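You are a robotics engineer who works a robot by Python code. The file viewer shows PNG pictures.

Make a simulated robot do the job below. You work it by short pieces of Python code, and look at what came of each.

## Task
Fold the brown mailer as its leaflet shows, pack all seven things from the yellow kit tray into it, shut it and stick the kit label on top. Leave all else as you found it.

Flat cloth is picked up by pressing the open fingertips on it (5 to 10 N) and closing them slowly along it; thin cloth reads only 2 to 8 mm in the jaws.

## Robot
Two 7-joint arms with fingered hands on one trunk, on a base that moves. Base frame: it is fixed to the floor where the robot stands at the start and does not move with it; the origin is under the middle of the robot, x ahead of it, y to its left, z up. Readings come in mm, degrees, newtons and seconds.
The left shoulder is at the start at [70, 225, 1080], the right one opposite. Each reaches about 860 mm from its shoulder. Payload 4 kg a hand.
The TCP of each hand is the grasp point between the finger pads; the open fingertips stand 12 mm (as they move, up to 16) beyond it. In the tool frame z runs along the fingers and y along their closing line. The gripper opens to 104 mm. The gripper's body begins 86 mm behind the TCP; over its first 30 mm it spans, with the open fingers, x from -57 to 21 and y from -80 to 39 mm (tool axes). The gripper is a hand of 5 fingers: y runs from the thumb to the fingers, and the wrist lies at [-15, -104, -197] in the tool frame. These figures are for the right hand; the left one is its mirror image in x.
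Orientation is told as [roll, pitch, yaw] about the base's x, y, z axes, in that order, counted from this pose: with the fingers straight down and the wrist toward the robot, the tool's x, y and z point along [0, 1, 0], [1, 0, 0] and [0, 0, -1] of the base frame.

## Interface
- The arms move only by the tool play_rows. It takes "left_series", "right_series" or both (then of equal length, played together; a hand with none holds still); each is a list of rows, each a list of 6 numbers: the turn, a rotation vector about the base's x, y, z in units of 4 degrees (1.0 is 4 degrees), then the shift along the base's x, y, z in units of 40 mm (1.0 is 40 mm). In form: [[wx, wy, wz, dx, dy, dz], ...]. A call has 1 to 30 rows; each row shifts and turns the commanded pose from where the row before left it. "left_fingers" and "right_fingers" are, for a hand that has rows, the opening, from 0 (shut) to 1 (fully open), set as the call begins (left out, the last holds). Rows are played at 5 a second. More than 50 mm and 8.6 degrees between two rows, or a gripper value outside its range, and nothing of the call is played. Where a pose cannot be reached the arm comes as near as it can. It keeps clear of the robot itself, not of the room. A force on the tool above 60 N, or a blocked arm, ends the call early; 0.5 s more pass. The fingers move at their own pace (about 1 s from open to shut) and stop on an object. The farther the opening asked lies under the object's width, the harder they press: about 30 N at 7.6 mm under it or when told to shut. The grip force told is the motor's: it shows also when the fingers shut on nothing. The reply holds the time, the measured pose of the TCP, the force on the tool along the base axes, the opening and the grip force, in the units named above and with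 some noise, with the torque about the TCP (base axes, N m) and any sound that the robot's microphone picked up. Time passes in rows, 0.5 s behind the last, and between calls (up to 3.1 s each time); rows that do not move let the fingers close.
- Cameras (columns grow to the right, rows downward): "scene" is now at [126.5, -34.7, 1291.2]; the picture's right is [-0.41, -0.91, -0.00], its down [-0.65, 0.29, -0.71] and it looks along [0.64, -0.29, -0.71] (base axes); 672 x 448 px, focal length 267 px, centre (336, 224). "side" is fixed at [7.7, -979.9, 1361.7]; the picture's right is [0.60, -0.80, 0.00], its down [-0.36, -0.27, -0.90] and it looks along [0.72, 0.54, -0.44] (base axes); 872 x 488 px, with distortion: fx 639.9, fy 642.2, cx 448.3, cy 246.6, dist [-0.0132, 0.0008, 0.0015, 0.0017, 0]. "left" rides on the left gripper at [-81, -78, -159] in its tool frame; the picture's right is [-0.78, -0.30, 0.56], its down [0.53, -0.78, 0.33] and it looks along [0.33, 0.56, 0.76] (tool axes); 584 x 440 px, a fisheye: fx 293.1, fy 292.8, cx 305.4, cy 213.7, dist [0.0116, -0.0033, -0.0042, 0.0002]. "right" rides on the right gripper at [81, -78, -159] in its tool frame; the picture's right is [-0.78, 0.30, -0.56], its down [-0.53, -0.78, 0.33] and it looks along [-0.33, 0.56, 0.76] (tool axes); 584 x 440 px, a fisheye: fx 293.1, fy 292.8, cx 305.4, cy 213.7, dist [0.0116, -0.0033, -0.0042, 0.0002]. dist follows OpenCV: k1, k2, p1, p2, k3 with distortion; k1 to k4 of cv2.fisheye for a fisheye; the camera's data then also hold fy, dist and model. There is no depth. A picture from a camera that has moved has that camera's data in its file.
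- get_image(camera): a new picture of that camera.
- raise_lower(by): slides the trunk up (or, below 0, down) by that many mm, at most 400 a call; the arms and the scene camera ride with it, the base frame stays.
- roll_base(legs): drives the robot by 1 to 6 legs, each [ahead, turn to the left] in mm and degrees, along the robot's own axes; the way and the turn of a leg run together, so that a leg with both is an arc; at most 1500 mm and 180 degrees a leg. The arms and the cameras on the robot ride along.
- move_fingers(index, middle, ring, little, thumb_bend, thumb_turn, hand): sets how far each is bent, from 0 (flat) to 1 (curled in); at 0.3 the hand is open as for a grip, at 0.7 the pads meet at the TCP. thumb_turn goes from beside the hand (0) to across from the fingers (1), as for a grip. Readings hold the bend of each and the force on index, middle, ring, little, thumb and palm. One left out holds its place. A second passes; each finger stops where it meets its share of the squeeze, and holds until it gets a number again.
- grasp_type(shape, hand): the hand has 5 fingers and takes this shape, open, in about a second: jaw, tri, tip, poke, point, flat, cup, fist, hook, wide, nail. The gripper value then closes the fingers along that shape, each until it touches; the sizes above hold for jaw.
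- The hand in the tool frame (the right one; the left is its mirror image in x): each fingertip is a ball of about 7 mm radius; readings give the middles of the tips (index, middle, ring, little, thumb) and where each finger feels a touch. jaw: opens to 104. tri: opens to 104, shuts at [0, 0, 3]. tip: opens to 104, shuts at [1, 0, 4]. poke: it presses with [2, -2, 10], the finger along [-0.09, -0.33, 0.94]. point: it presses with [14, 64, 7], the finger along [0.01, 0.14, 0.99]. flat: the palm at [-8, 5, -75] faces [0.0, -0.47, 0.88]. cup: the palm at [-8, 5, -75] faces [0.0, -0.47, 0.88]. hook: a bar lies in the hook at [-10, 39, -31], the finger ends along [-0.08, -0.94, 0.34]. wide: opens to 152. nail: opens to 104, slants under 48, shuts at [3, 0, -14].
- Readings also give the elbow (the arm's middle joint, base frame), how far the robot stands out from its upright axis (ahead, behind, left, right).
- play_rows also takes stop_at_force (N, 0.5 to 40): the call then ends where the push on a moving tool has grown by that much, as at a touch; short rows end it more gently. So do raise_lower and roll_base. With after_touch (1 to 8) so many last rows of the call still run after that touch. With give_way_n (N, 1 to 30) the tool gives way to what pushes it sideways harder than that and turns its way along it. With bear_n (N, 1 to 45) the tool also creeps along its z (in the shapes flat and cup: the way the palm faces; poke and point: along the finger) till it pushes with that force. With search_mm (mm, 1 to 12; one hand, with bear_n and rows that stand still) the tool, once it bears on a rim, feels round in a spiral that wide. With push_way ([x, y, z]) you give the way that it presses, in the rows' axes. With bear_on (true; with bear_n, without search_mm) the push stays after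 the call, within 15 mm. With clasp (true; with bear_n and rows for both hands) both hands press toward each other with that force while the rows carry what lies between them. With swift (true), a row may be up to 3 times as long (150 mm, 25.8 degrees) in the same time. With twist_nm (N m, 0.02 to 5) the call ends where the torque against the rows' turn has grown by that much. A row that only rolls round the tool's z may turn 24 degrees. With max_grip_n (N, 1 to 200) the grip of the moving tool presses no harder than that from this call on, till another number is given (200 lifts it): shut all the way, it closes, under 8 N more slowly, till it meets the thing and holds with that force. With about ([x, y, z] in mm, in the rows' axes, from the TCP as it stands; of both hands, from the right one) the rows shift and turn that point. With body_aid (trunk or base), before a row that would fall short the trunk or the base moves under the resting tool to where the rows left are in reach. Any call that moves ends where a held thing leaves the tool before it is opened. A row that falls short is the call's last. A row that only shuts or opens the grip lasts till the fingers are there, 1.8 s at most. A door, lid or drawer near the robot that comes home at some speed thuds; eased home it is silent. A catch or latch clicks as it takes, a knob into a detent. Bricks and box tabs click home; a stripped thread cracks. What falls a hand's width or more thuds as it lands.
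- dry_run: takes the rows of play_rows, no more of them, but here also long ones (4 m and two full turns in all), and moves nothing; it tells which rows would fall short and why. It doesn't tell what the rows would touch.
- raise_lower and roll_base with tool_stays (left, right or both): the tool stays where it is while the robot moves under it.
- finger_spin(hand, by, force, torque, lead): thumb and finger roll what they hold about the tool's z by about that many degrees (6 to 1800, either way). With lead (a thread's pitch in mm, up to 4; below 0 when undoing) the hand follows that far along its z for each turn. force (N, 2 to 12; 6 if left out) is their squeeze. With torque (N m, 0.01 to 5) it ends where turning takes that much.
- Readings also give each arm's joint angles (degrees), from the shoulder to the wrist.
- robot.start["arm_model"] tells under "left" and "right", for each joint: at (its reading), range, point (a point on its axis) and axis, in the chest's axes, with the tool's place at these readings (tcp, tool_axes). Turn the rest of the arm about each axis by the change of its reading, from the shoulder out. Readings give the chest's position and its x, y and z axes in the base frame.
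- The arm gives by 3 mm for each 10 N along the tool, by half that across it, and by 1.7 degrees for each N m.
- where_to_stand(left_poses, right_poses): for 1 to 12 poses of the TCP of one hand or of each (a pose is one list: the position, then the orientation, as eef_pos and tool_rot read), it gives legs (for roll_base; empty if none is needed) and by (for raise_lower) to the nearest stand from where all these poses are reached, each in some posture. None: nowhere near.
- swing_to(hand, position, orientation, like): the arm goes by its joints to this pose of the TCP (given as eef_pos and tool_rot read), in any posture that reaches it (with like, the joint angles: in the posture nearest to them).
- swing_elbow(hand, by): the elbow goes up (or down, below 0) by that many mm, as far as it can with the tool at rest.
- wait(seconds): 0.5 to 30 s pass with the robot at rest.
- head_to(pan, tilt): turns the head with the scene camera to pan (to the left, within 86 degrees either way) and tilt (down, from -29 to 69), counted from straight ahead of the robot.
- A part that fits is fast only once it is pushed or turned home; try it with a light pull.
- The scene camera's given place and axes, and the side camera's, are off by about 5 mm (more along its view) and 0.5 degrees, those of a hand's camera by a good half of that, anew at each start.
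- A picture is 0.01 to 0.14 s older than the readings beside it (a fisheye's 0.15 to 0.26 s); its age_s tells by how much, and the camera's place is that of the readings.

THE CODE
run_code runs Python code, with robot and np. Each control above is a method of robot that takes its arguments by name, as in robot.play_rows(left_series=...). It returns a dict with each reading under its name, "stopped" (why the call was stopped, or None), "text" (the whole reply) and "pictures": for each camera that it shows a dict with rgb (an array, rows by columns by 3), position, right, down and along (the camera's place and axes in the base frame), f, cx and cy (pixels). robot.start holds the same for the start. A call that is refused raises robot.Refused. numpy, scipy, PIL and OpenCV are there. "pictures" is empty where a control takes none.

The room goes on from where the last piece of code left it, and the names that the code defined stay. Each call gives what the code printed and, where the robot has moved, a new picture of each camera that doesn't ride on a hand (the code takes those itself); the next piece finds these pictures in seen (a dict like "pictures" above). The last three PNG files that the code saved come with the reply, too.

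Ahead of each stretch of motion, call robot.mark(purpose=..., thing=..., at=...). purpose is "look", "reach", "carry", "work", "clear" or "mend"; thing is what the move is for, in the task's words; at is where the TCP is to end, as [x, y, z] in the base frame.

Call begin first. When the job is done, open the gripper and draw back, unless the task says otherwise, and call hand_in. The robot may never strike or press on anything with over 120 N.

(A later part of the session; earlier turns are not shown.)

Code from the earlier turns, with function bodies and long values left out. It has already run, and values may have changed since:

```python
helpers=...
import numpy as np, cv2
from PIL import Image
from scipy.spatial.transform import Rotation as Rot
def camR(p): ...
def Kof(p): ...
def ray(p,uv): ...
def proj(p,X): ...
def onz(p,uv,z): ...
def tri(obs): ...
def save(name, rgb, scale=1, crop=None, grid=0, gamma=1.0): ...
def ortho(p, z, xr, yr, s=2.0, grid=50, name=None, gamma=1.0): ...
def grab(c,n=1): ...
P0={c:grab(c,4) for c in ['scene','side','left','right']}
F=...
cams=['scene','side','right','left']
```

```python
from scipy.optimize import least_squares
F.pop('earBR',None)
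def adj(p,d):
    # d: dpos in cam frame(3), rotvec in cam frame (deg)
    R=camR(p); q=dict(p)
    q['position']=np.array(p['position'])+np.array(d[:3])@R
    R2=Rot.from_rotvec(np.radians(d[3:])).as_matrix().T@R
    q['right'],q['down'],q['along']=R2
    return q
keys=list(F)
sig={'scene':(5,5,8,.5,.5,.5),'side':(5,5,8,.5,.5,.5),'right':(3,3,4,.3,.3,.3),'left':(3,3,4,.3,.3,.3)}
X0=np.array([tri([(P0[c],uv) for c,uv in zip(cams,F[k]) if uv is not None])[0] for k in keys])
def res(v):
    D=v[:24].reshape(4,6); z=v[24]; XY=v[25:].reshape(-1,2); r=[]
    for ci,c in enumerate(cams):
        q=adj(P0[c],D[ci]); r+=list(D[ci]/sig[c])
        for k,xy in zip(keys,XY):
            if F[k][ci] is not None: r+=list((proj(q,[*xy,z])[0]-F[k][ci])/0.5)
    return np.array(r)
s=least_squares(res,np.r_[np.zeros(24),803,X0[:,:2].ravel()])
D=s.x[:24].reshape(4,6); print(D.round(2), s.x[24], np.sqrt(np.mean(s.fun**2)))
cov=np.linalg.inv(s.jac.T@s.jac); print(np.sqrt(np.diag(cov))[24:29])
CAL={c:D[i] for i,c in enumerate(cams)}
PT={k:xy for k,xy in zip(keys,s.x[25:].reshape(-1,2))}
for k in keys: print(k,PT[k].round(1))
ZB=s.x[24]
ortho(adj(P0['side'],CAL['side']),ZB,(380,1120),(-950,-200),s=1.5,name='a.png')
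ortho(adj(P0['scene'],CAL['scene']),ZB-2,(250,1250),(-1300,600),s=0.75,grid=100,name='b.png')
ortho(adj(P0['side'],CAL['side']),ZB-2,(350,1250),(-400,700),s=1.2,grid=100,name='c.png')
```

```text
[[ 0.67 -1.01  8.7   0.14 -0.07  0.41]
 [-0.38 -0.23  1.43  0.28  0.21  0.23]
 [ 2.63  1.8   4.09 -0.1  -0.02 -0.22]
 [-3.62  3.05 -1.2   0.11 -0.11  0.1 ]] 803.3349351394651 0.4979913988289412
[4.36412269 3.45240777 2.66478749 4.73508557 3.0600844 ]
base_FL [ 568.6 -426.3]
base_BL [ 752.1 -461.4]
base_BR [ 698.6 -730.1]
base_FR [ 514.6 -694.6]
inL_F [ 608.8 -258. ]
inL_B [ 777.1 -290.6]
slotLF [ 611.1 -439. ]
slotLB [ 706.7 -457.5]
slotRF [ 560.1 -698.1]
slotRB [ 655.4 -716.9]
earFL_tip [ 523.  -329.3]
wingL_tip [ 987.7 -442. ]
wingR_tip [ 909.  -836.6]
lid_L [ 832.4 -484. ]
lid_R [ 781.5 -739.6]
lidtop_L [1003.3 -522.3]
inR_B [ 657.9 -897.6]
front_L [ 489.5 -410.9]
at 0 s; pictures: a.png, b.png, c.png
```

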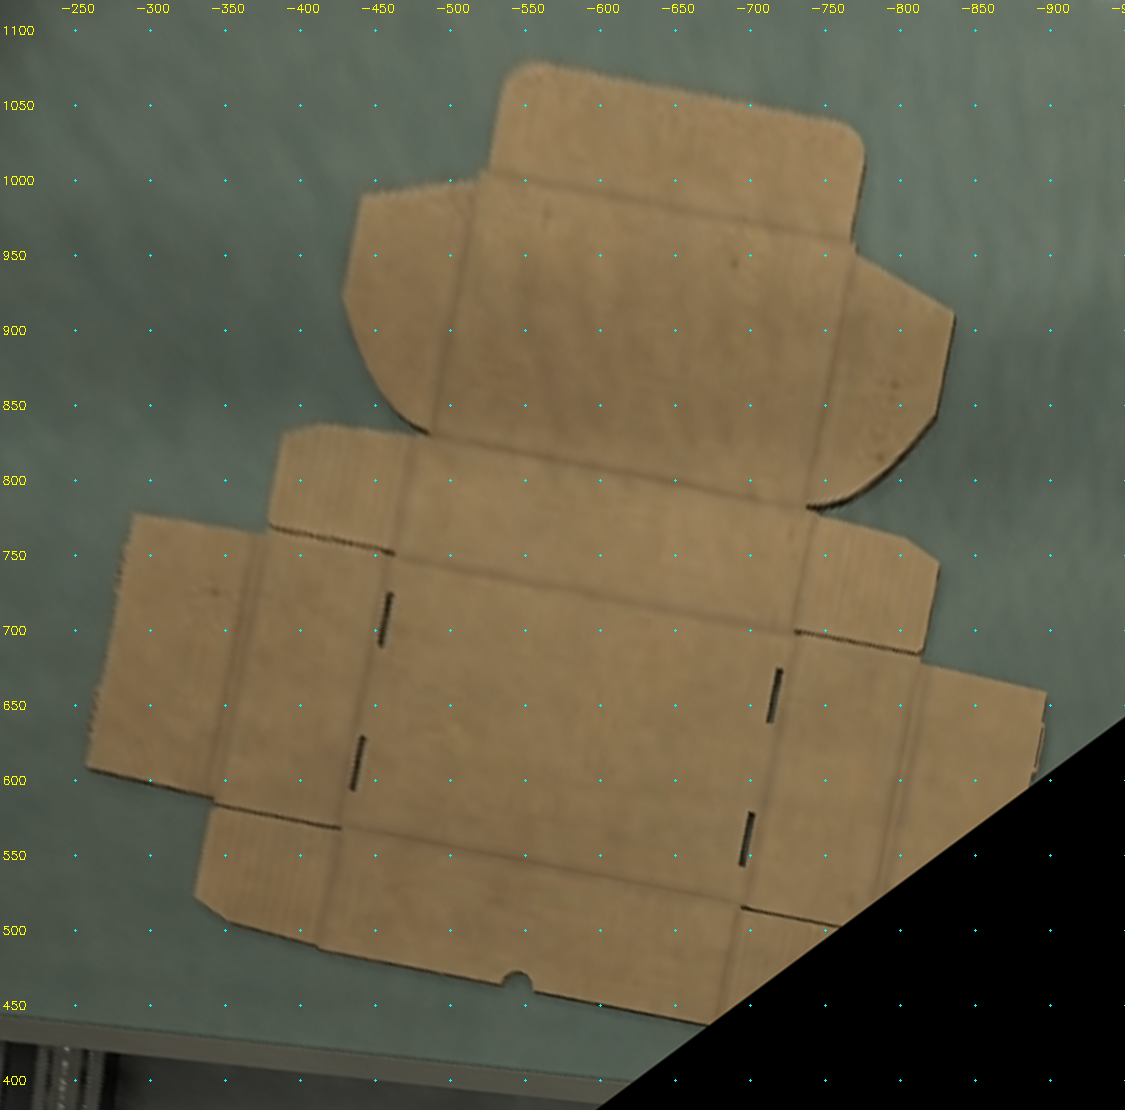

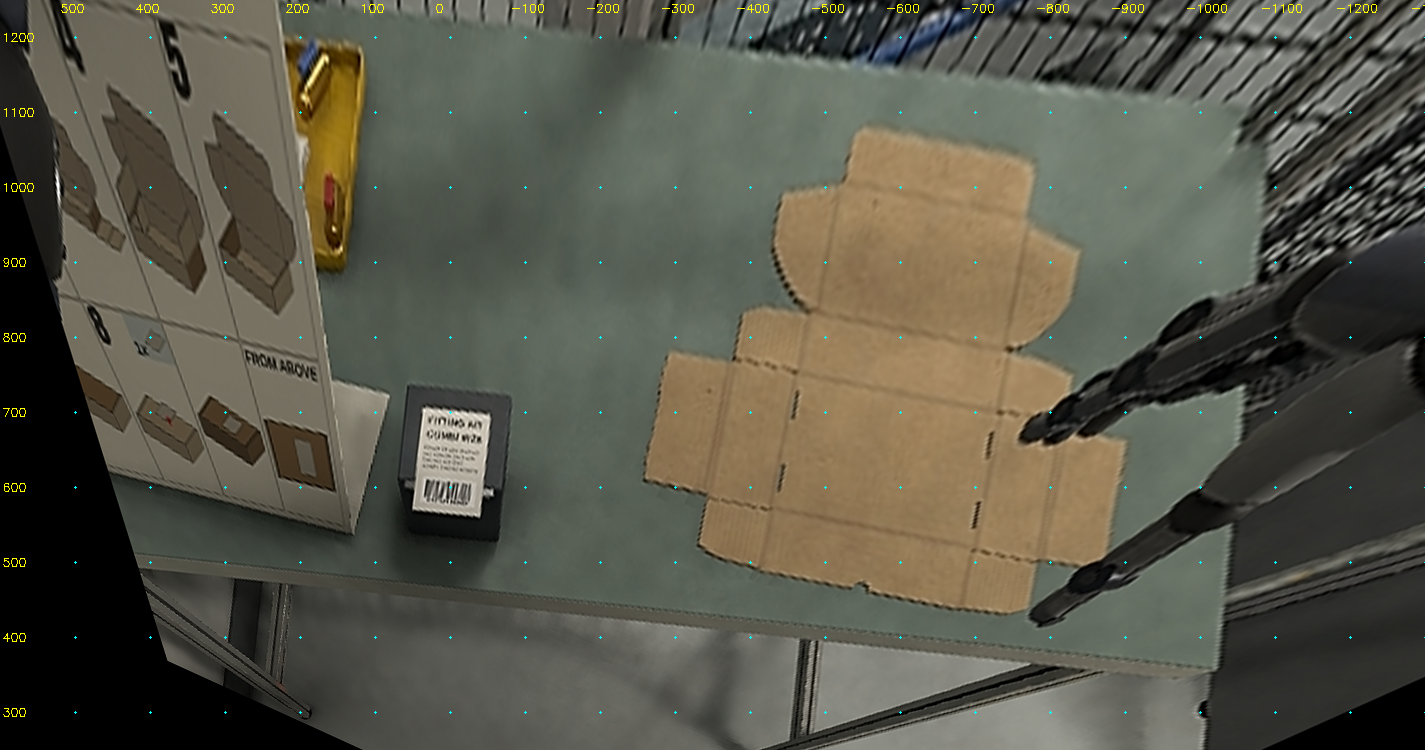

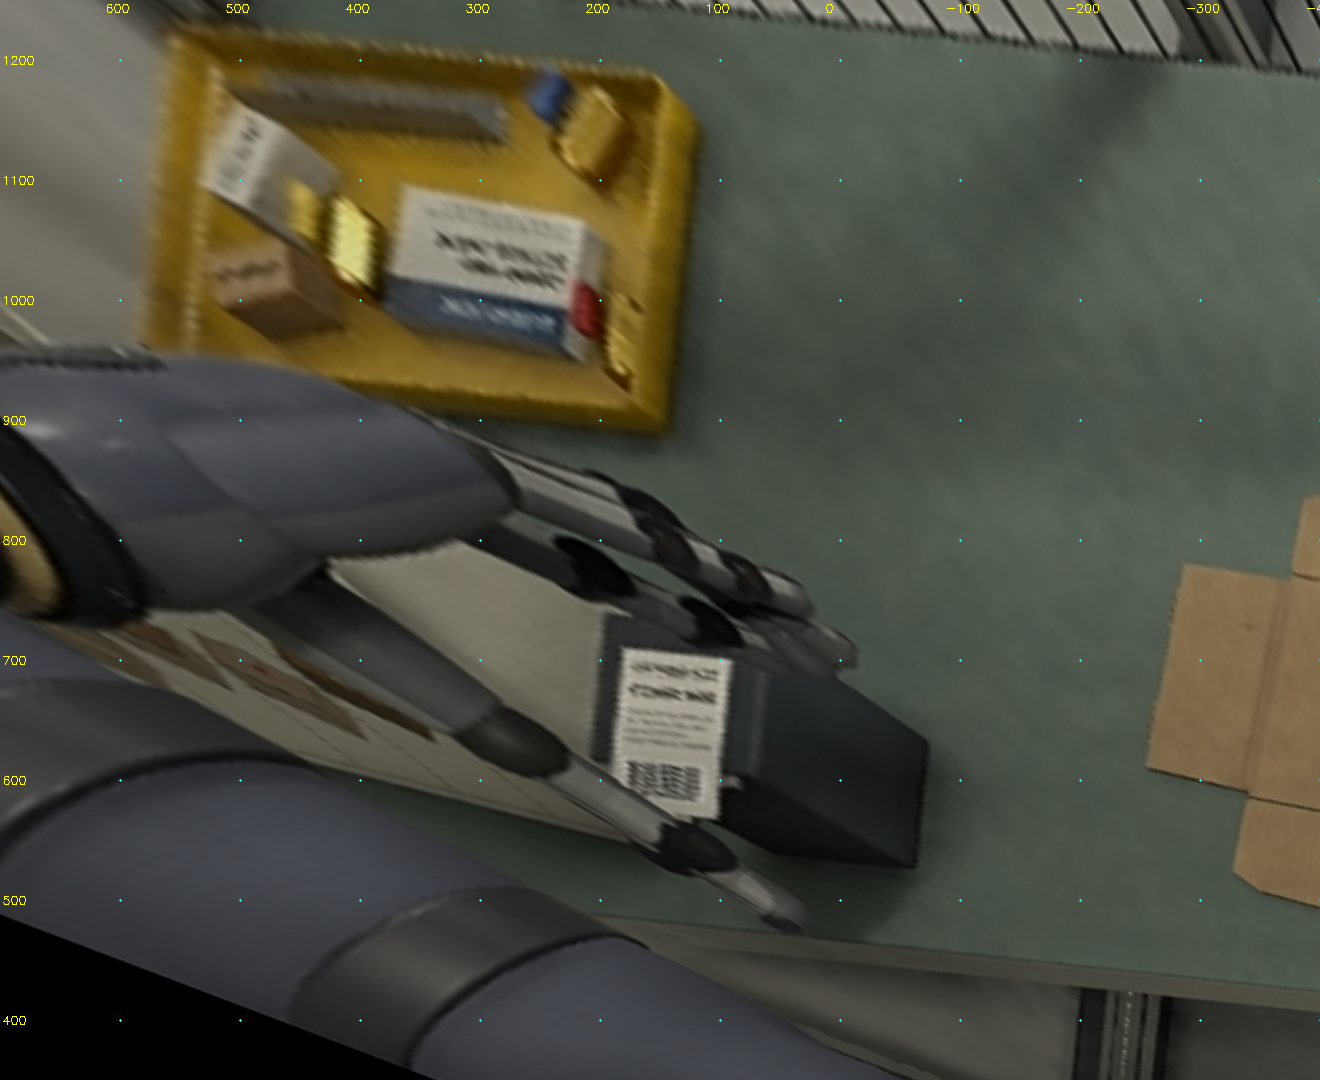

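```python
kin = r'''
AM=robot.start['arm_model']
R0=np.array([[0,1,0],[1,0,0],[0,0,-1.]]).T   # columns tool x,y,z
def rpy2R(r): return Rot.from_euler('xyz',r,degrees=True).as_matrix()@R0
def R2rpy(R): return Rot.from_matrix(R@R0.T).as_euler('xyz',degrees=True)
def fk(h,q):
    m=AM[h]; R=np.eye(3); t=np.zeros(3); pts=[]; axs=[]
    for i in range(7):
        a=np.array(m['axis'][i]); a=a/np.linalg.norm(a); p=np.array(m['point'][i])
        pts.append(R@p+t); axs.append(R@a)
        Ri=Rot.from_rotvec(a*np.radians(q[i]-m['at'][i])).as_matrix()
        t=t+R@(p-Ri@p); R=R@Ri
    return R@np.array(m['tcp'])+t, R@np.array(m['tool_axes']).T, np.array(pts), np.array(axs)
'''
exec(kin)
for h in ['left','right']:
    p,R,pts,axs=fk(h,[0]*7); print(h,p.round(),R.round(2),pts.round(),axs.round(2),sep='\n')
A={c:adj(P0[c],CAL[c]) for c in cams}
# leaflet
print(onz(A['scene'],[(184,288),(0,315),(200.5,224.3)],801))
print(tri([(A['scene'],(142.5,135)),(A['side'],(204,112))]))
save('a.png',P0['side']['rgb'],4,(80,60,300,300),grid=20,gamma=0.7)
save('b.png',P0['left']['rgb'],4,(170,240,440,420),grid=20,gamma=0.7)
save('c.png',P0['right']['rgb'],6,(10,0,170,100),grid=10,gamma=0.7)
```

```text
left
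[  35.  210. -860.]
[[ 0.   0.8 -0.6]
 [ 1.  -0.  -0. ]
 [-0.  -0.6 -0.8]]
[[  70.  155.    0.]
 [  70.  225.   -0.]
 [  70.  225.  -99.]
 [  90.  225. -330.]
 [  70.  225. -429.]
 [  70.  225. -640.]
 [  70.  225. -695.]]
[[ 0. -1.  0.]
 [ 1.  0.  0.]
 [-0.  0.  1.]
 [ 0. -1.  0.]
 [-0.  0.  1.]
 [-0. -1.  0.]
 [-0.  0.  1.]]
right
[  35. -210. -860.]
[[ 0.   0.8 -0.6]
 [ 1.  -0.  -0. ]
 [-0.  -0.6 -0.8]]
[[  70. -155.    0.]
 [  70. -225.    0.]
 [  70. -225.  -99.]
 [  90. -225. -330.]
 [  70. -225. -429.]
 [  70. -225. -640.]
 [  70. -225. -695.]]
[[ 0. -1.  0.]
 [-1.  0. -0.]
 [ 0. -0. -1.]
 [-0. -1.  0.]
 [ 0. -0. -1.]
 [ 0. -1.  0.]
 [ 0. -0. -1.]]
[[536.22129472 128.34843377 801.        ]
 [620.92787033 454.98007334 801.        ]
 [720.17443684  80.7518285  801.        ]]
(array([ 678.923614  ,   89.7975542 , 1064.65279041]), [0.7073027224890513, 0.7073027224889149])
at 0 s; pictures: a.png, b.png, c.png
```

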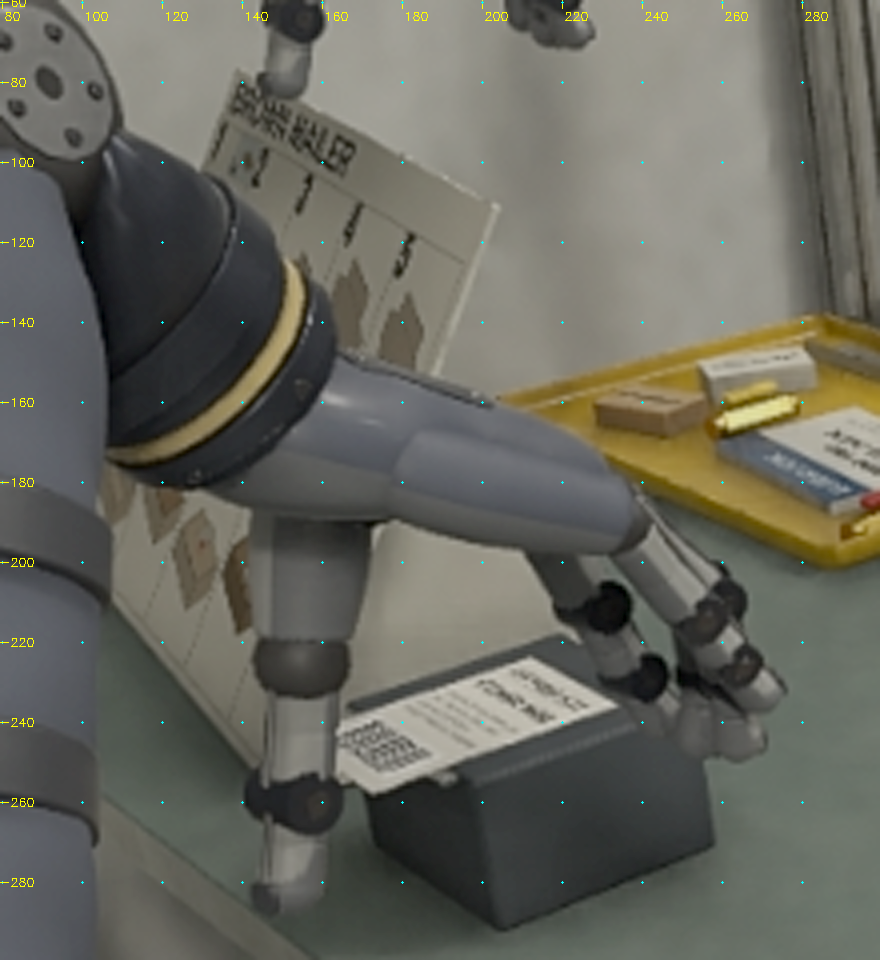

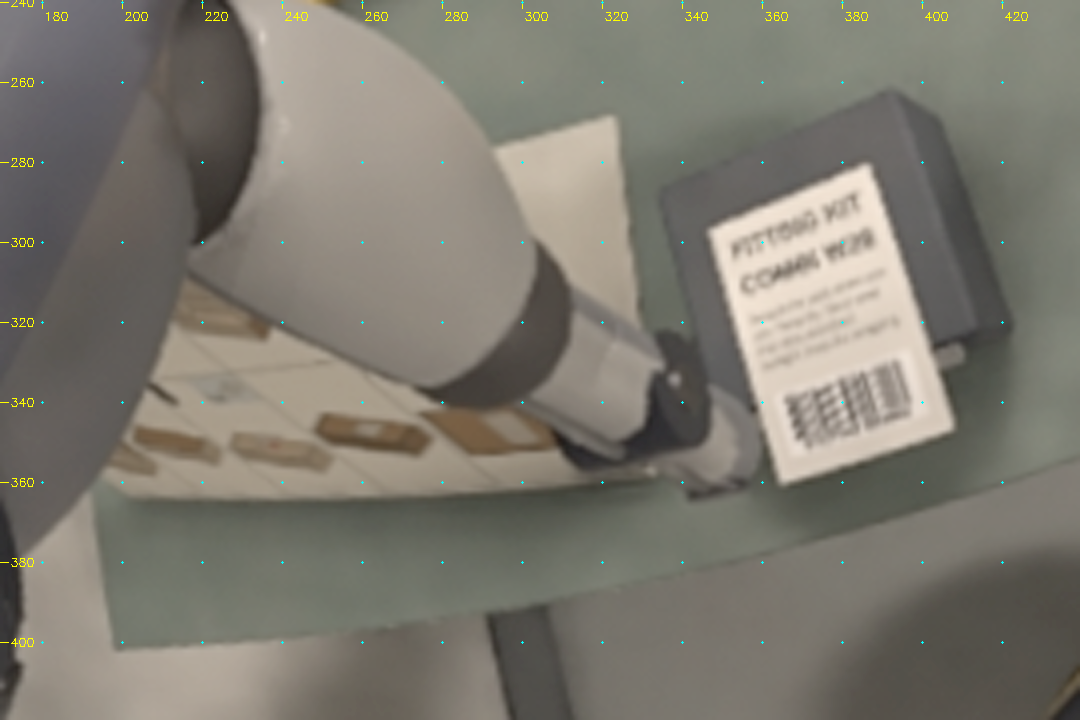

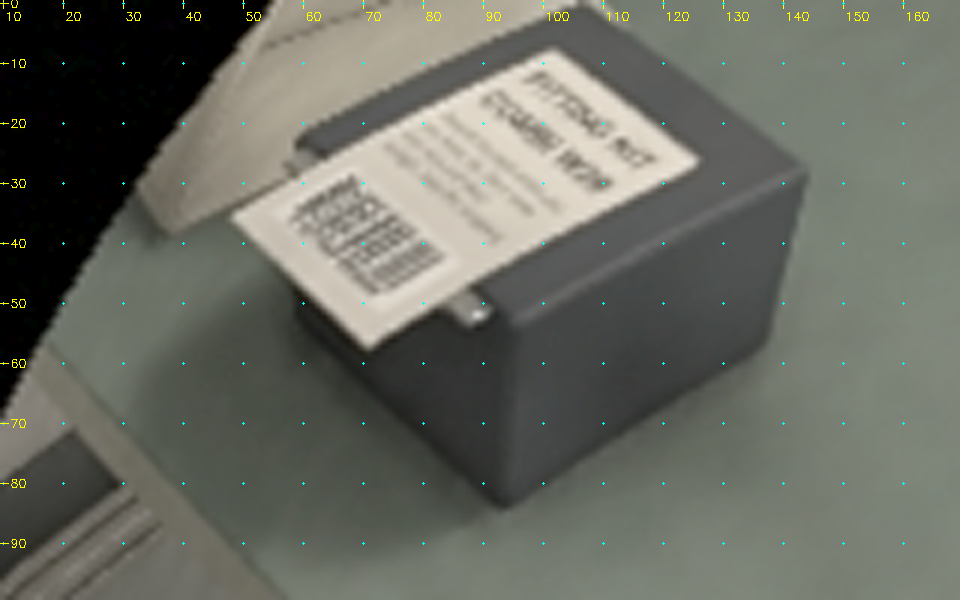

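```python
kin2 = r'''
def ik(h,pos,R,q0=None,wq=0.02,qref=None):
    # pos,R in chest frame
    rng=np.array(AM[h]['range'])
    if q0 is None: q0=np.array([10,25,0,90,0,-40,0.])
    if qref is None: qref=q0
    def f(q):
        p,Rq,_,_=fk(h,q)
        return np.r_[p-pos, 300*Rot.from_matrix(Rq@R.T).as_rotvec(), wq*(q-qref)]
    s=least_squares(f,np.clip(q0,rng[:,0]+1,rng[:,1]-1),bounds=(rng[:,0],rng[:,1]))
    return s.x, float(np.linalg.norm(s.fun[:6]))
'''
exec(kin2)
for pos in [[420,300,-280],[420,300,-400],[420,100,-460],[550,0,-460],[420,400,-250]]:
    q,e=ik('left',np.array(pos,float),rpy2R([0,0,0]),q0=np.array([10,30,10,90,60,-60,0.]))
    print(pos,q.round(),round(e,1),fk('left',q)[2][3].round())
print('legs',onz(A['scene'],[(487,314),(148,440),(501,286),(122,415)],0).round())
print('table edge',onz(A['scene'],[(0,361),(613,192),(449,101)],801).round(), onz(A['left'],[(198,401.5)],801).round())
print('base rim',onz(A['scene'],[(345,434)],300).round())
```

```text
[420, 300, -280] [ -0.  37.   5. 137.  32. -94.  23.] 0.0 [  88.  426. -262.]
[420, 300, -400] [-13.  26.   4. 125.  20. -74.  12.] 0.0 [  24.  369. -294.]
[420, 100, -460] [ -9.   3. -23. 115. -15. -72.  24.] 0.0 [  37.  235. -329.]
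[550, 0, -460] [ 18.  -6. -31.  83. -16. -70.  34.] 0.0 [ 185.  178. -306.]
[420, 400, -250] [ -6.  45.  25. 128.  49. -90.  12.] 0.0 [  64.  464. -229.]
legs [[  397.  -991.     0.]
 [  554.   558.     0.]
 [  486. -1188.     0.]
 [  684.   656.     0.]]
table edge [[  515.   422.   801.]
 [  358. -1016.   801.]
 [ 1098. -1061.   801.]] [[532. 605. 801.]]
base rim [[ 232. -106.  300.]]
at 0 s; pictures: none, as the robot has not moved
```

```python
def show(r,keys=('stopped','time','left_eef_pos','left_tool_rot','left_contact_force','right_eef_pos','right_tool_rot','right_contact_force')):
    global LAST
    LAST=r
    print({k:(np.round(r[k],1).tolist() if not isinstance(r[k],(str,type(None))) else r[k]) for k in keys if k in r})
    for l in r['text'].split('\n'):
        if ':' not in l or 'sound' in l.lower() or 'heard' in l.lower(): print('   >>',l)
q,e=ik('left',np.array([330,440,-230.]),rpy2R([0,0,0]),q0=np.array([-10,45,25,128,50,-90,12.]))
print(q.round(),e)
robot.mark(purpose='look',thing='leaflet',at=[330,440,1070])
r=robot.raise_lower(by=220); show(r)
r=robot.swing_to(hand='left',position=[330,440,1070],orientation=[0,0,0],like=[float(x) for x in q]); show(r)
r=robot.head_to(pan=32,tilt=42); print(r['text'])
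p=grab('scene',6); P1=p
save('a.png',p['rgb'],5,(210,130,470,330),gamma=0.7)
```

```text
[-20.  38.  51. 136.  60. -97.   0.] 0.005547736748452441
{'stopped': None, 'time': 3.3, 'left_eef_pos': [554.6, -83.7, 1394.3], 'left_tool_rot': [0.0, 0.0, 0.0], 'left_contact_force': [0.0, 0.2, -0.4], 'right_eef_pos': [339.7, -407.6, 1270.6], 'right_tool_rot': [0.1, -0.1, 0.0], 'right_contact_force': [-0.6, -0.5, 0.1]}
{'stopped': None, 'time': 8.2, 'left_eef_pos': [329.9, 440.8, 1069.9], 'left_tool_rot': [0.1, -0.3, 0.0], 'left_contact_force': [0.1, 0.7, 0.8], 'right_eef_pos': [339.5, -406.7, 1272.1], 'right_tool_rot': [0.0, -0.1, 0.0], 'right_contact_force': [0.0, 0.0, 0.1]}
time: 9.8
left_eef_pos: [330.0, 440.7, 1069.8]
left_tool_rot: [0.1, -0.3, 0.0]
left_contact_force: [0.4, 0.3, 0.4]
left_torque: [0.01, -0.02, 0.04]
left_opening: 103.6
left_grasp_force: 0.0
left_shape: jaw
left_bend: [0.3, 0.3, 0.3, 0.3, 0.3, 0.97]
left_finger forces: [0.0, 0.1, 0.0, 0.0, 0.0, 0.0]
left_fingertips: [[-5.9, 58.3, 2.4], [11.2, 58.7, 4.6], [28.8, 59.9, -0.7], [42.3, 56.6, -18.4], [-0.3, -59.1, 2.3]]
left_joint angles: [-32.5, 44.5, 53.6, 135.7, 64.4, -85.7, 5.7]
left_elbow: [-39.1, 467.4, 1105.5]
right_eef_pos: [339.5, -406.7, 1272.1]
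right_tool_rot: [0.0, -0.1, 0.0]
right_contact_force: [0.6, -0.4, 0.2]
right_torque: [0.02, -0.01, 0.02]
right_opening: 103.7
right_grasp_force: 0.0
right_shape: jaw
right_bend: [0.3, 0.3, 0.3, 0.3, 0.3, 0.97]
right_finger forces: [0.0, 0.0, 0.1, 0.0, 0.0, 0.0]
right_fingertips: [[6.4, 58.5, 2.8], [-10.5, 59.3, 4.1], [-28.1, 59.2, -0.1], [-43.1, 57.8, -18.9], [-0.5, -58.9, 2.2]]
right_joint angles: [2.2, 74.2, 50.8, 130.2, 89.5, -109.7, 29.3]
right_elbow: [85.7, -548.3, 1226.9]
trunk travel left (down, up): [-795.0, 145.0]
robot x, y, heading: [-1.0, 3.0, -0.1]
stands out: [415.0, 270.0, 543.0, 618.0]
chest position: [0.3, 0.6, 1300.3]
chest axes: [[1.0, 0.0, -0.0001], [0.0, 1.0, 0.0], [0.0001, 0.0, 1.0]]
head pan, tilt: [32.0, 42.0]
at 10 s; pictures: scene, side, a.png
```

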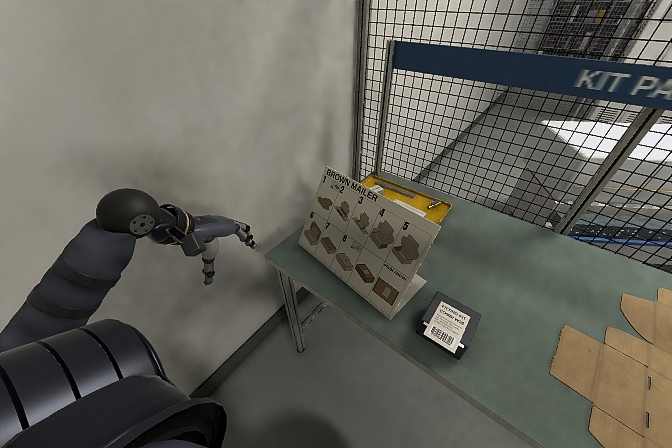

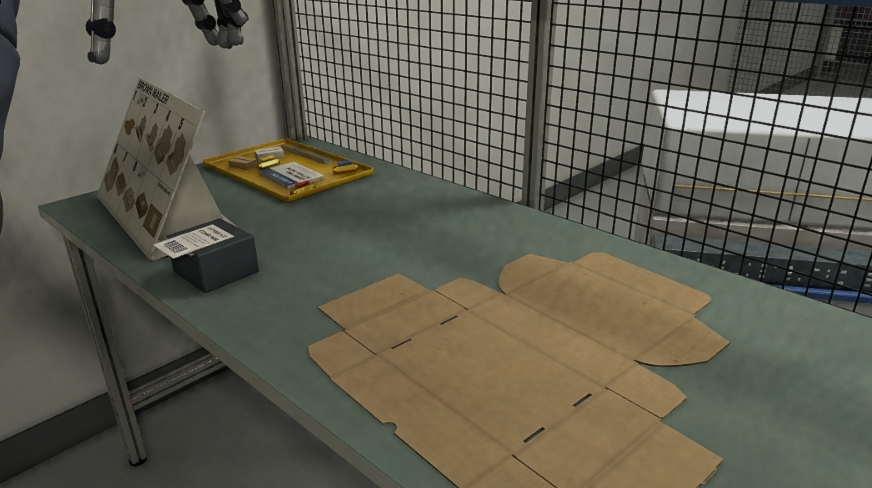

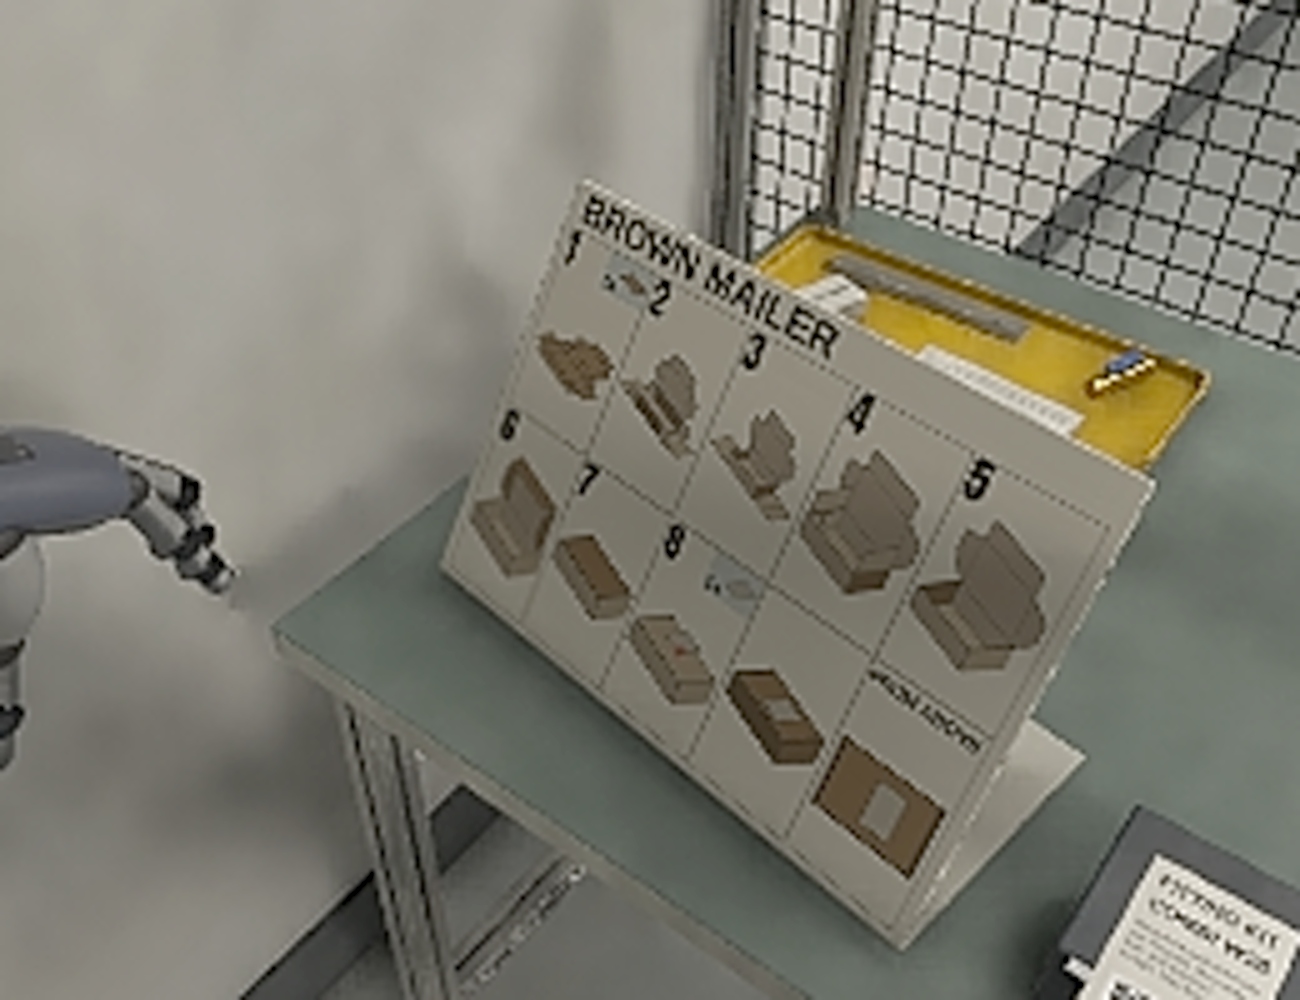

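```python
PL1=grab('left',6); PS1=grab('side',6)
save('a.png',PL1['rgb'],2)
sc=adj(P1,CAL['scene']); sd=adj(PS1,CAL['side'])
def px(u,v,crop=(210,130),s=5): return (crop[0]+u/s-0.5,crop[1]+v/s-0.5)
TL,e1=tri([(sc,px(585,181)),(sd,(139,77))]); TR,e2=tri([(sc,px(1154,484)),(sd,(204,111))])
BL=onz(sc,[px(440,570)],801)[0]; BR=onz(sc,[px(903,950)],801)[0]
print(TL,TR,BL,BR,e1,e2)
LEAF=(TL,TR,BL,BR)
def rectq(p,TL,TR,BL,BR,W=1500,H=950,gamma=0.7):
    a=(np.arange(W)+.5)/W; b=(np.arange(H)+.5)/H
    a,b=np.meshgrid(a,b)
    X=(1-b)[...,None]*((1-a)[...,None]*TL+a[...,None]*TR)+b[...,None]*((1-a)[...,None]*BL+a[...,None]*BR)
    uv=proj(p,X.reshape(-1,3)).reshape(H,W,2).astype(np.float32)
    im=cv2.remap(p['rgb'],uv[...,0],uv[...,1],cv2.INTER_LANCZOS4)
    return (255*(im/255.)**gamma).astype(np.uint8)
Image.fromarray(rectq(sc,*LEAF)).save('b.png')
Image.fromarray(rectq(adj(PL1,CAL['left']),*LEAF)).save('c.png')
```

```text
[ 778.58543457  490.61799025 1066.32673438] [ 677.99362628   88.52680407 1065.93150552] [635.88883383 534.14290226 801.        ] [535.37130587 124.03974513 801.        ] [0.4775858622675353, 0.47758586226779315] [0.3085686274447885, 0.30856862744496827]
at 10 s; pictures: a.png, b.png, c.png
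```

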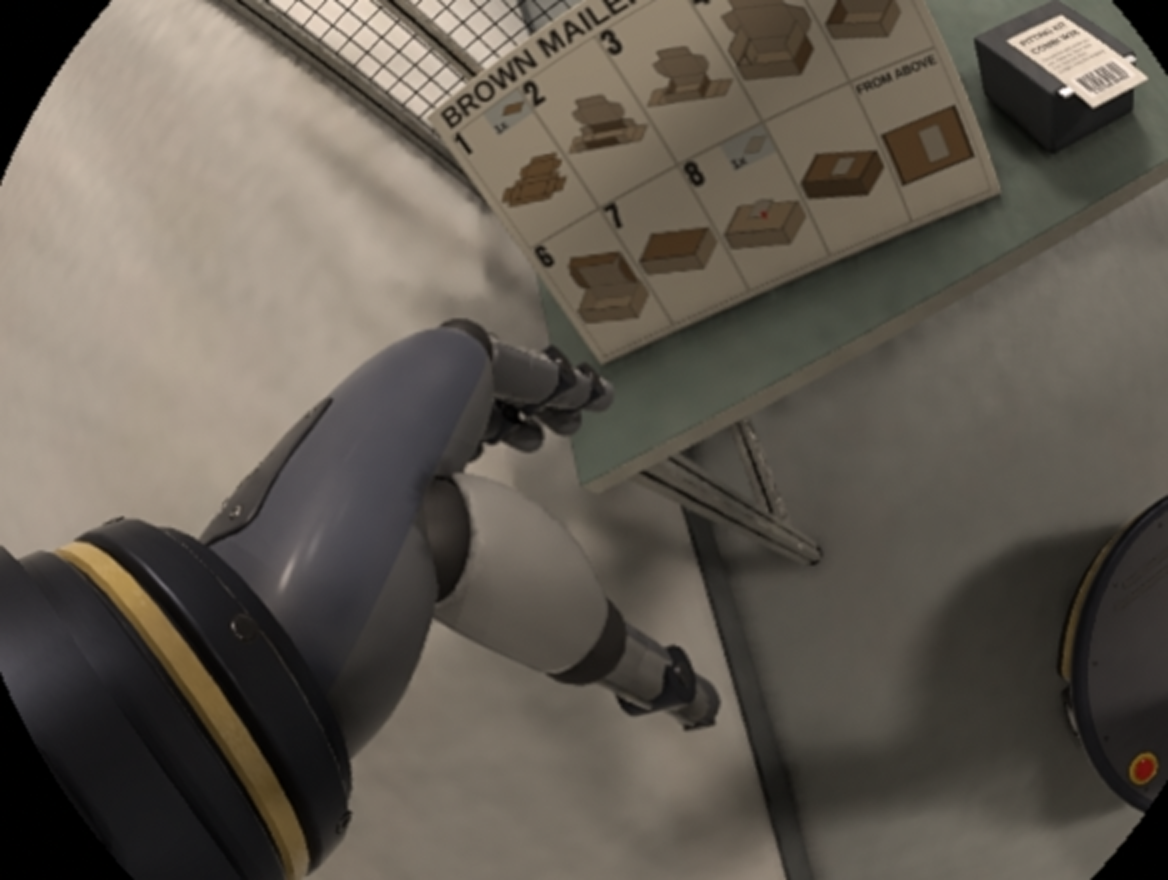

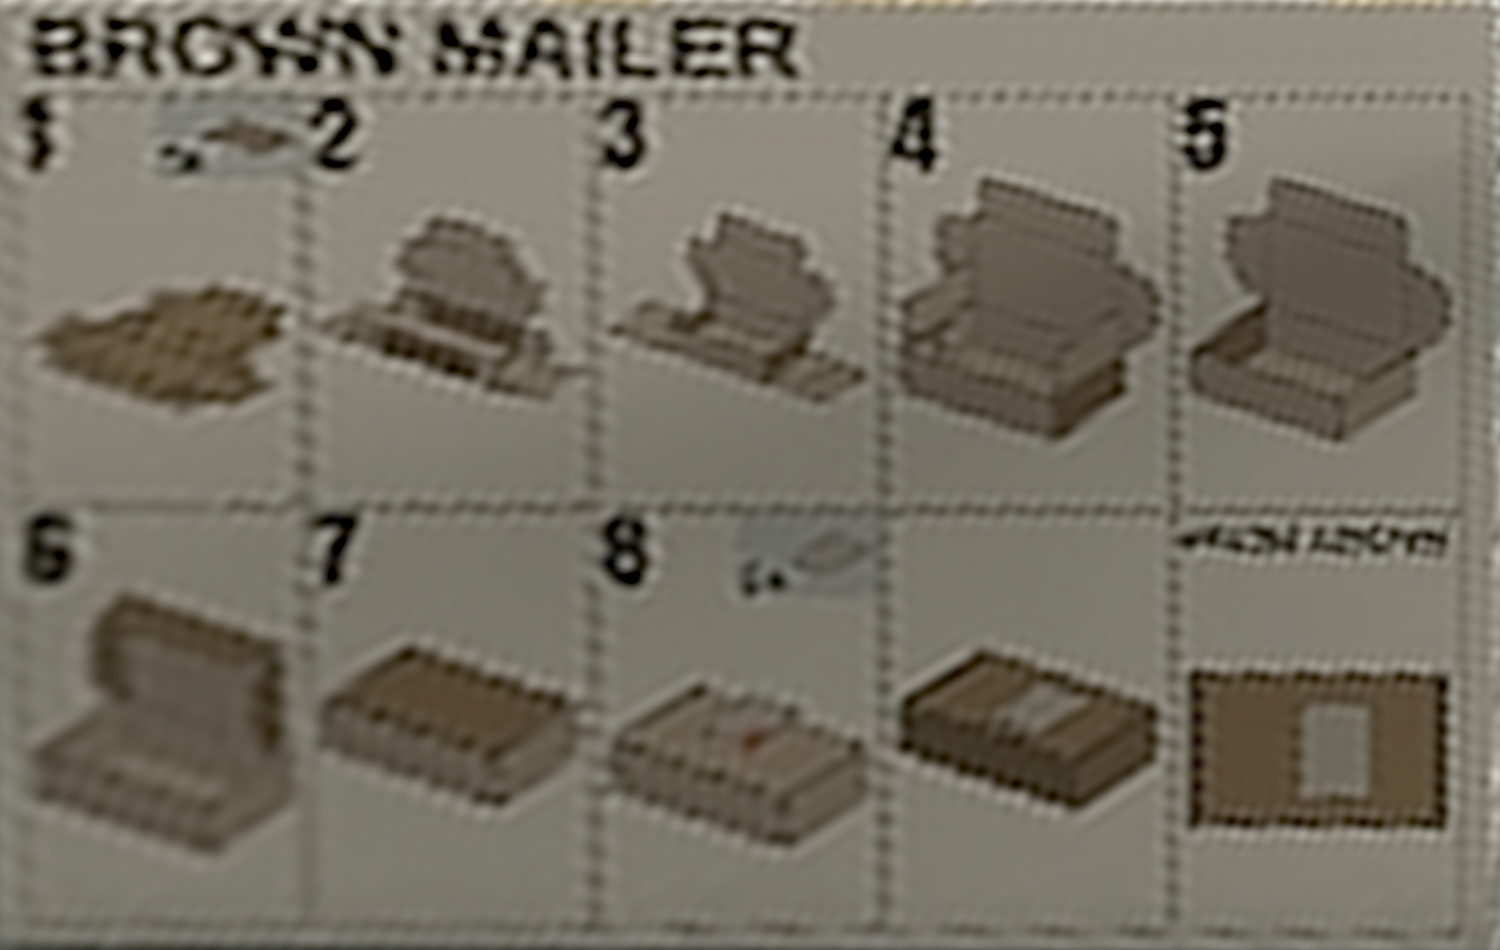

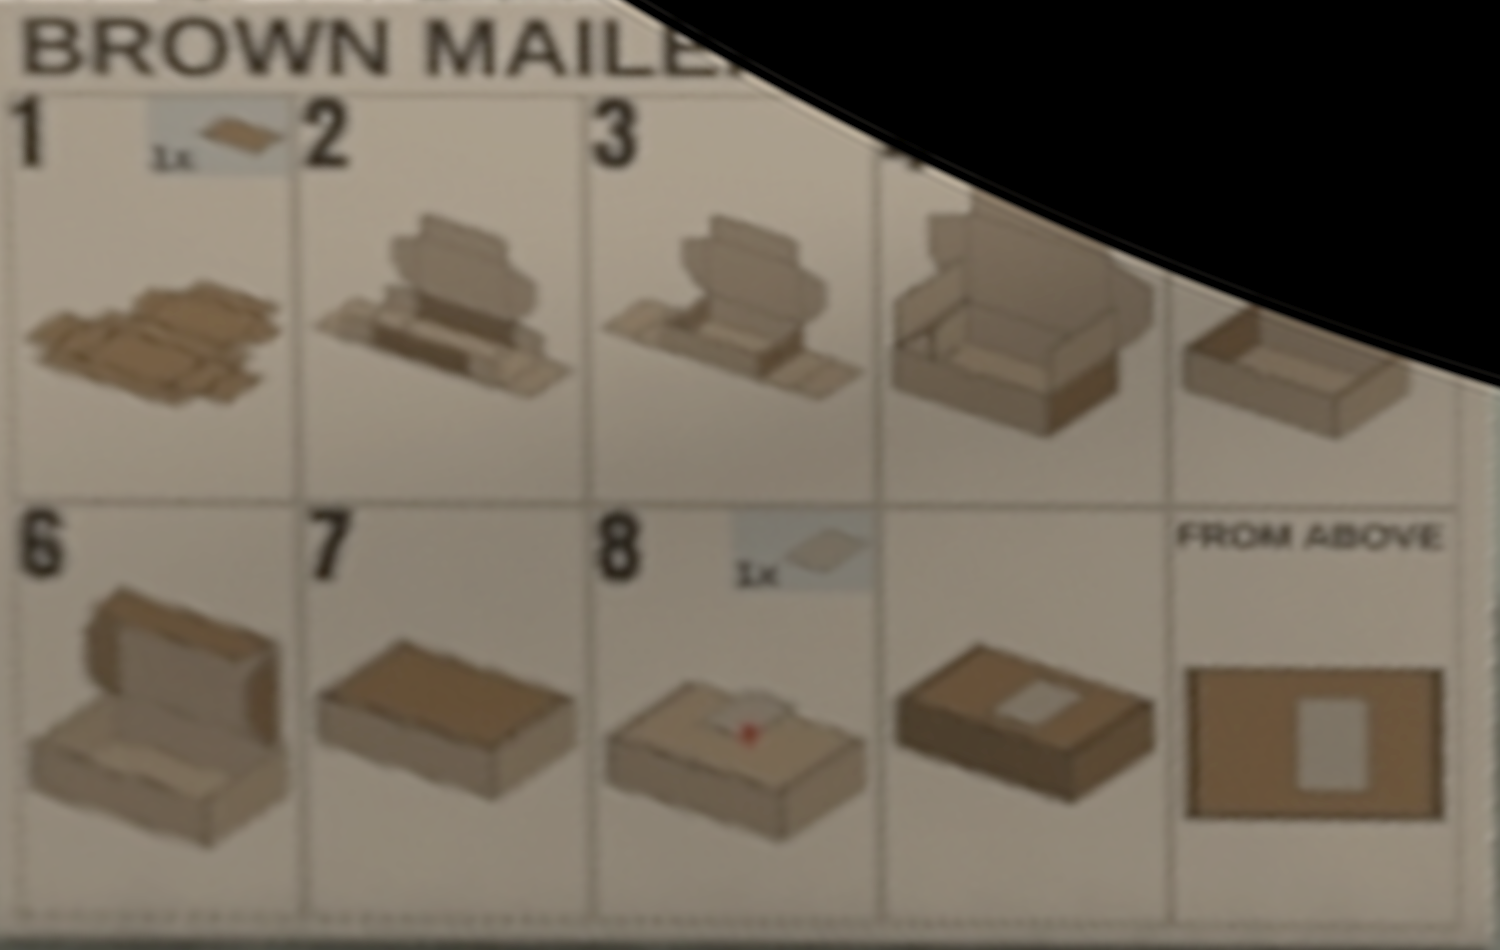

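```python
motion = r'''
from scipy.spatial.transform import Slerp
def cur(h): return np.array(LAST[h+'_eef_pos'],float), rpy2R(LAST[h+'_tool_rot'])
def poses2rows(P,Rs):
    rows=[]
    for i in range(1,len(P)):
        w=Rot.from_matrix(Rs[i]@Rs[i-1].T).as_rotvec(degrees=True)/4
        rows.append([float(x) for x in np.r_[w,(P[i]-P[i-1])/40]])
    return rows
def polypath(start,wps,n=None,v=40.,w=7.,smooth=2,ease=True):
    # wps: list of (pos,R); returns n+1 poses along a corner-rounded polyline
    P=[start[0]]+[np.array(p,float) for p,_ in wps]; Rs=[start[1]]
    for _,R in wps: Rs.append(Rs[-1] if R is None else R)
    d=[max(np.linalg.norm(P[i+1]-P[i])/v, np.degrees(Rot.from_matrix(Rs[i+1]@Rs[i].T).magnitude())/w,1e-3) for i in range(len(P)-1)]
    s=np.r_[0,np.cumsum(d)]
    if n is None: n=max(1,int(np.ceil(s[-1]))+(1 if (ease and s[-1]>2) else 0))
    if ease and n>=4:
        sp=np.ones(n); sp[0]=sp[-1]=0.5
    else: sp=np.ones(n)
    t=np.r_[0,np.cumsum(sp)]; t=np.clip(t/t[-1]*s[-1],0,s[-1])
    PP=np.stack([np.interp(t,s,np.array(P)[:,k]) for k in range(3)],1)
    RR=Slerp(s,Rot.from_matrix(np.array(Rs)))(t).as_matrix()
    return PP,RR
def mkrows(h,wps,n=None,start=None,**k):
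    PP,RR=polypath(start if start is not None else cur(h),wps,n,**k)
    return poses2rows(PP,RR)
def play(L=None,R=None,lf=None,rf=None,quiet=False,**kw):
    n=max(len(L or []),len(R or []))
    if L is not None: L=list(L)+[[0.]*6]*(n-len(L))
    if R is not None: R=list(R)+[[0.]*6]*(n-len(R))
    for i in range(0,n,30):
        a=dict(kw)
        if L is not None:
            a['left_series']=L[i:i+30]
            if lf is not None: a['left_fingers']=float(lf)
        if R is not None:
            a['right_series']=R[i:i+30]
            if rf is not None: a['right_fingers']=float(rf)
        r=robot.play_rows(**a); st(r,quiet)
        if r['stopped']: break
    return r
def go(L=None,R=None,lf=None,rf=None,n=None,v=40.,w=7.,**kw):
    rl=mkrows('left',L,n,v=v,w=w) if L else None; rr=mkrows('right',R,n,v=v,w=w) if R else None
    if rl and rr and len(rl)!=len(rr):
        m=max(len(rl),len(rr)); rl=mkrows('left',L,m,v=v,w=w); rr=mkrows('right',R,m,v=v,w=w)
    return play(rl,rr,lf,rf,**kw)
KNOWN=('time','left_','right_','trunk travel','robot x','stands out','chest ','head pan')
def st(r,quiet=False):
    global LAST
    LAST=r
    if not quiet:
        f=lambda k:np.round(r[k],1).tolist()
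        print('t',r['time'],'stop:',r['stopped'])
        for h in ['left','right']:
            print('  ',h[0].upper(),f(h+'_eef_pos'),f(h+'_tool_rot'),'F',f(h+'_contact_force'),'open',r[h+'_opening'],'grip',r[h+'_grasp_force'],'ff',f(h+'_finger forces'))
    for l in r['text'].split('\n'):
        if l and (not l.startswith(KNOWN) or 'touch' in l): print('   >>',l)
    return r
def dry(L=None,R=None):
    a={}
    if L: a['left_series']=L[:30]
    if R: a['right_series']=R[:30]
    return robot.dry_run(**a)['text']
def tips(h,r=None):
    r=r or LAST
    return np.array(r[h+'_eef_pos'])+np.array(r[h+'_fingertips'])@rpy2R(r[h+'_tool_rot']).T
'''
exec(motion); open('motion.py','w').write(motion)
LAST=r
robot.mark(purpose='reach',thing='brown mailer',at=[580,-290,1060])
go(L=[([400,280,1060],rpy2R([0,0,0]))],R=[([400,-280,1060],rpy2R([0,0,0]))])
print(LAST['left_joint angles'],LAST['right_joint angles'],LAST['left_elbow'],LAST['right_elbow'],LAST['stands out'])
st(robot.head_to(pan=0,tilt=56),True)
st(robot.roll_base(legs=[[0,-74.5]]))
print(LAST['robot x, y, heading'])
```

```text
t 11.5 stop: None
   L [386.5, 312.5, 1062.3] [0.1, 0.6, 0.1] F [0.7, -0.7, -0.9] open 103.6 grip 0.0 ff [0.1, 0.0, 0.0, 0.0, 0.0, 0.0]
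   R [377.6, -328.1, 1135.2] [0.0, -0.1, 0.0] F [-0.6, -0.2, 0.2] open 103.9 grip 0.0 ff [0.1, 0.0, 0.0, 0.0, 0.0, 0.0]
   >> right hand out of reach, approached as far as the arm can: row 6 (row 6: joint 4 at its end (1 is at the shoulder); short by 35.0 mm and 0.0 degrees)
   >> left joints allow a turn about the tool's z of: [230.0, 0.0]
   >> right joints allow a turn about the tool's z of: [0.0, -230.0]
[-10.0, 63.2, 11.4, 143.4, 48.5, -84.2, 41.9] [-6.6, 69.9, 25.3, 143.9, 65.5, -90.3, 42.3] [64.6, 522.6, 1151.5] [75.2, -537.5, 1190.9] [462.0, 270.0, 602.0, 617.0]
t 16.6 stop: None
   L [397.2, -300.0, 1061.3] [-0.1, 0.4, -76.1] F [-0.4, 0.1, -0.1] open 103.6 grip 0.0 ff [0.0, 0.0, 0.0, 0.2, 0.0, 0.0]
   R [-227.4, -443.5, 1135.8] [0.0, 0.0, -76.1] F [0.6, 0.3, 0.8] open 103.9 grip 0.1 ff [0.1, 0.0, 0.0, 0.1, 0.0, 0.0]
[-2.2, 1.4, -76.1]
at 17 s; pictures: scene, side
```

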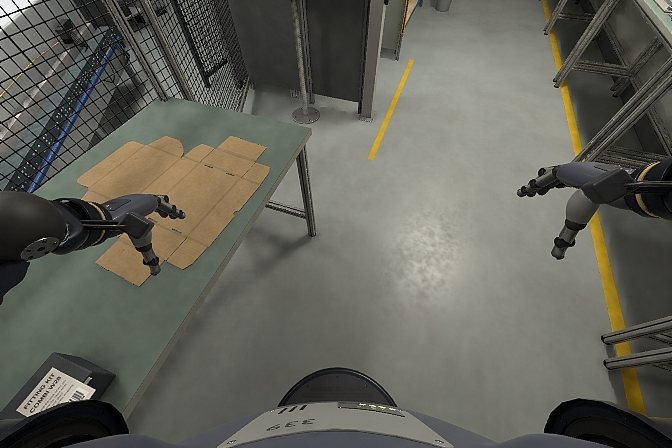

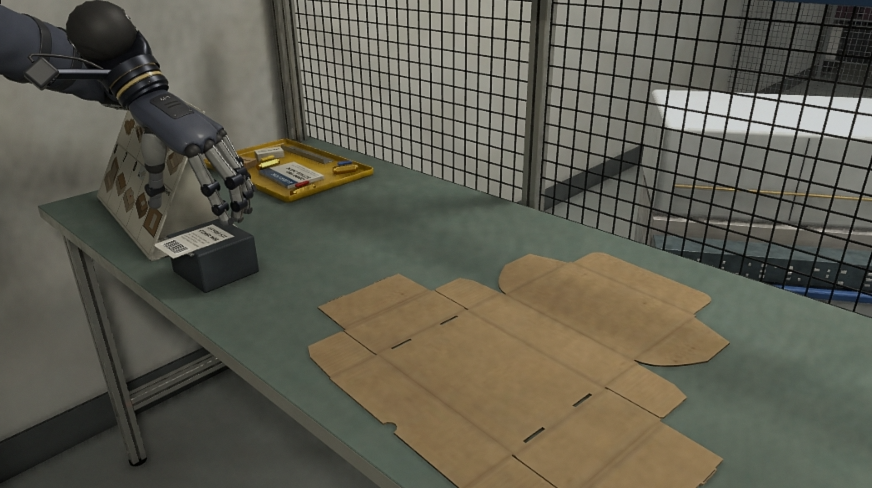

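```python
P2=grab('scene',4); sc=adj(P2,CAL['scene'])
print('bench legs',onz(sc,[(605,340),(607,365),(555,85),(590,230),(313,235),(305,115)],0).round())
print('base rim',onz(sc,[(335,368)],300).round(), LAST['robot x, y, heading'])
PL2=grab('left',4)
save('a.png',PL2['rgb'],2)
ortho(sc,ZB,(380,1120),(-950,-200),s=1.5,name='b.png')
```

```text
bench legs [[-1249.  -728.     0.]
 [-1223.  -603.     0.]
 [-1514. -3329.     0.]
 [-1364. -1454.     0.]
 [  404.  -987.     0.]
 [  851. -2235.     0.]]
base rim [[  69. -242.  300.]] [-2.2, 1.4, -76.1]
at 17 s; pictures: a.png, b.png
```

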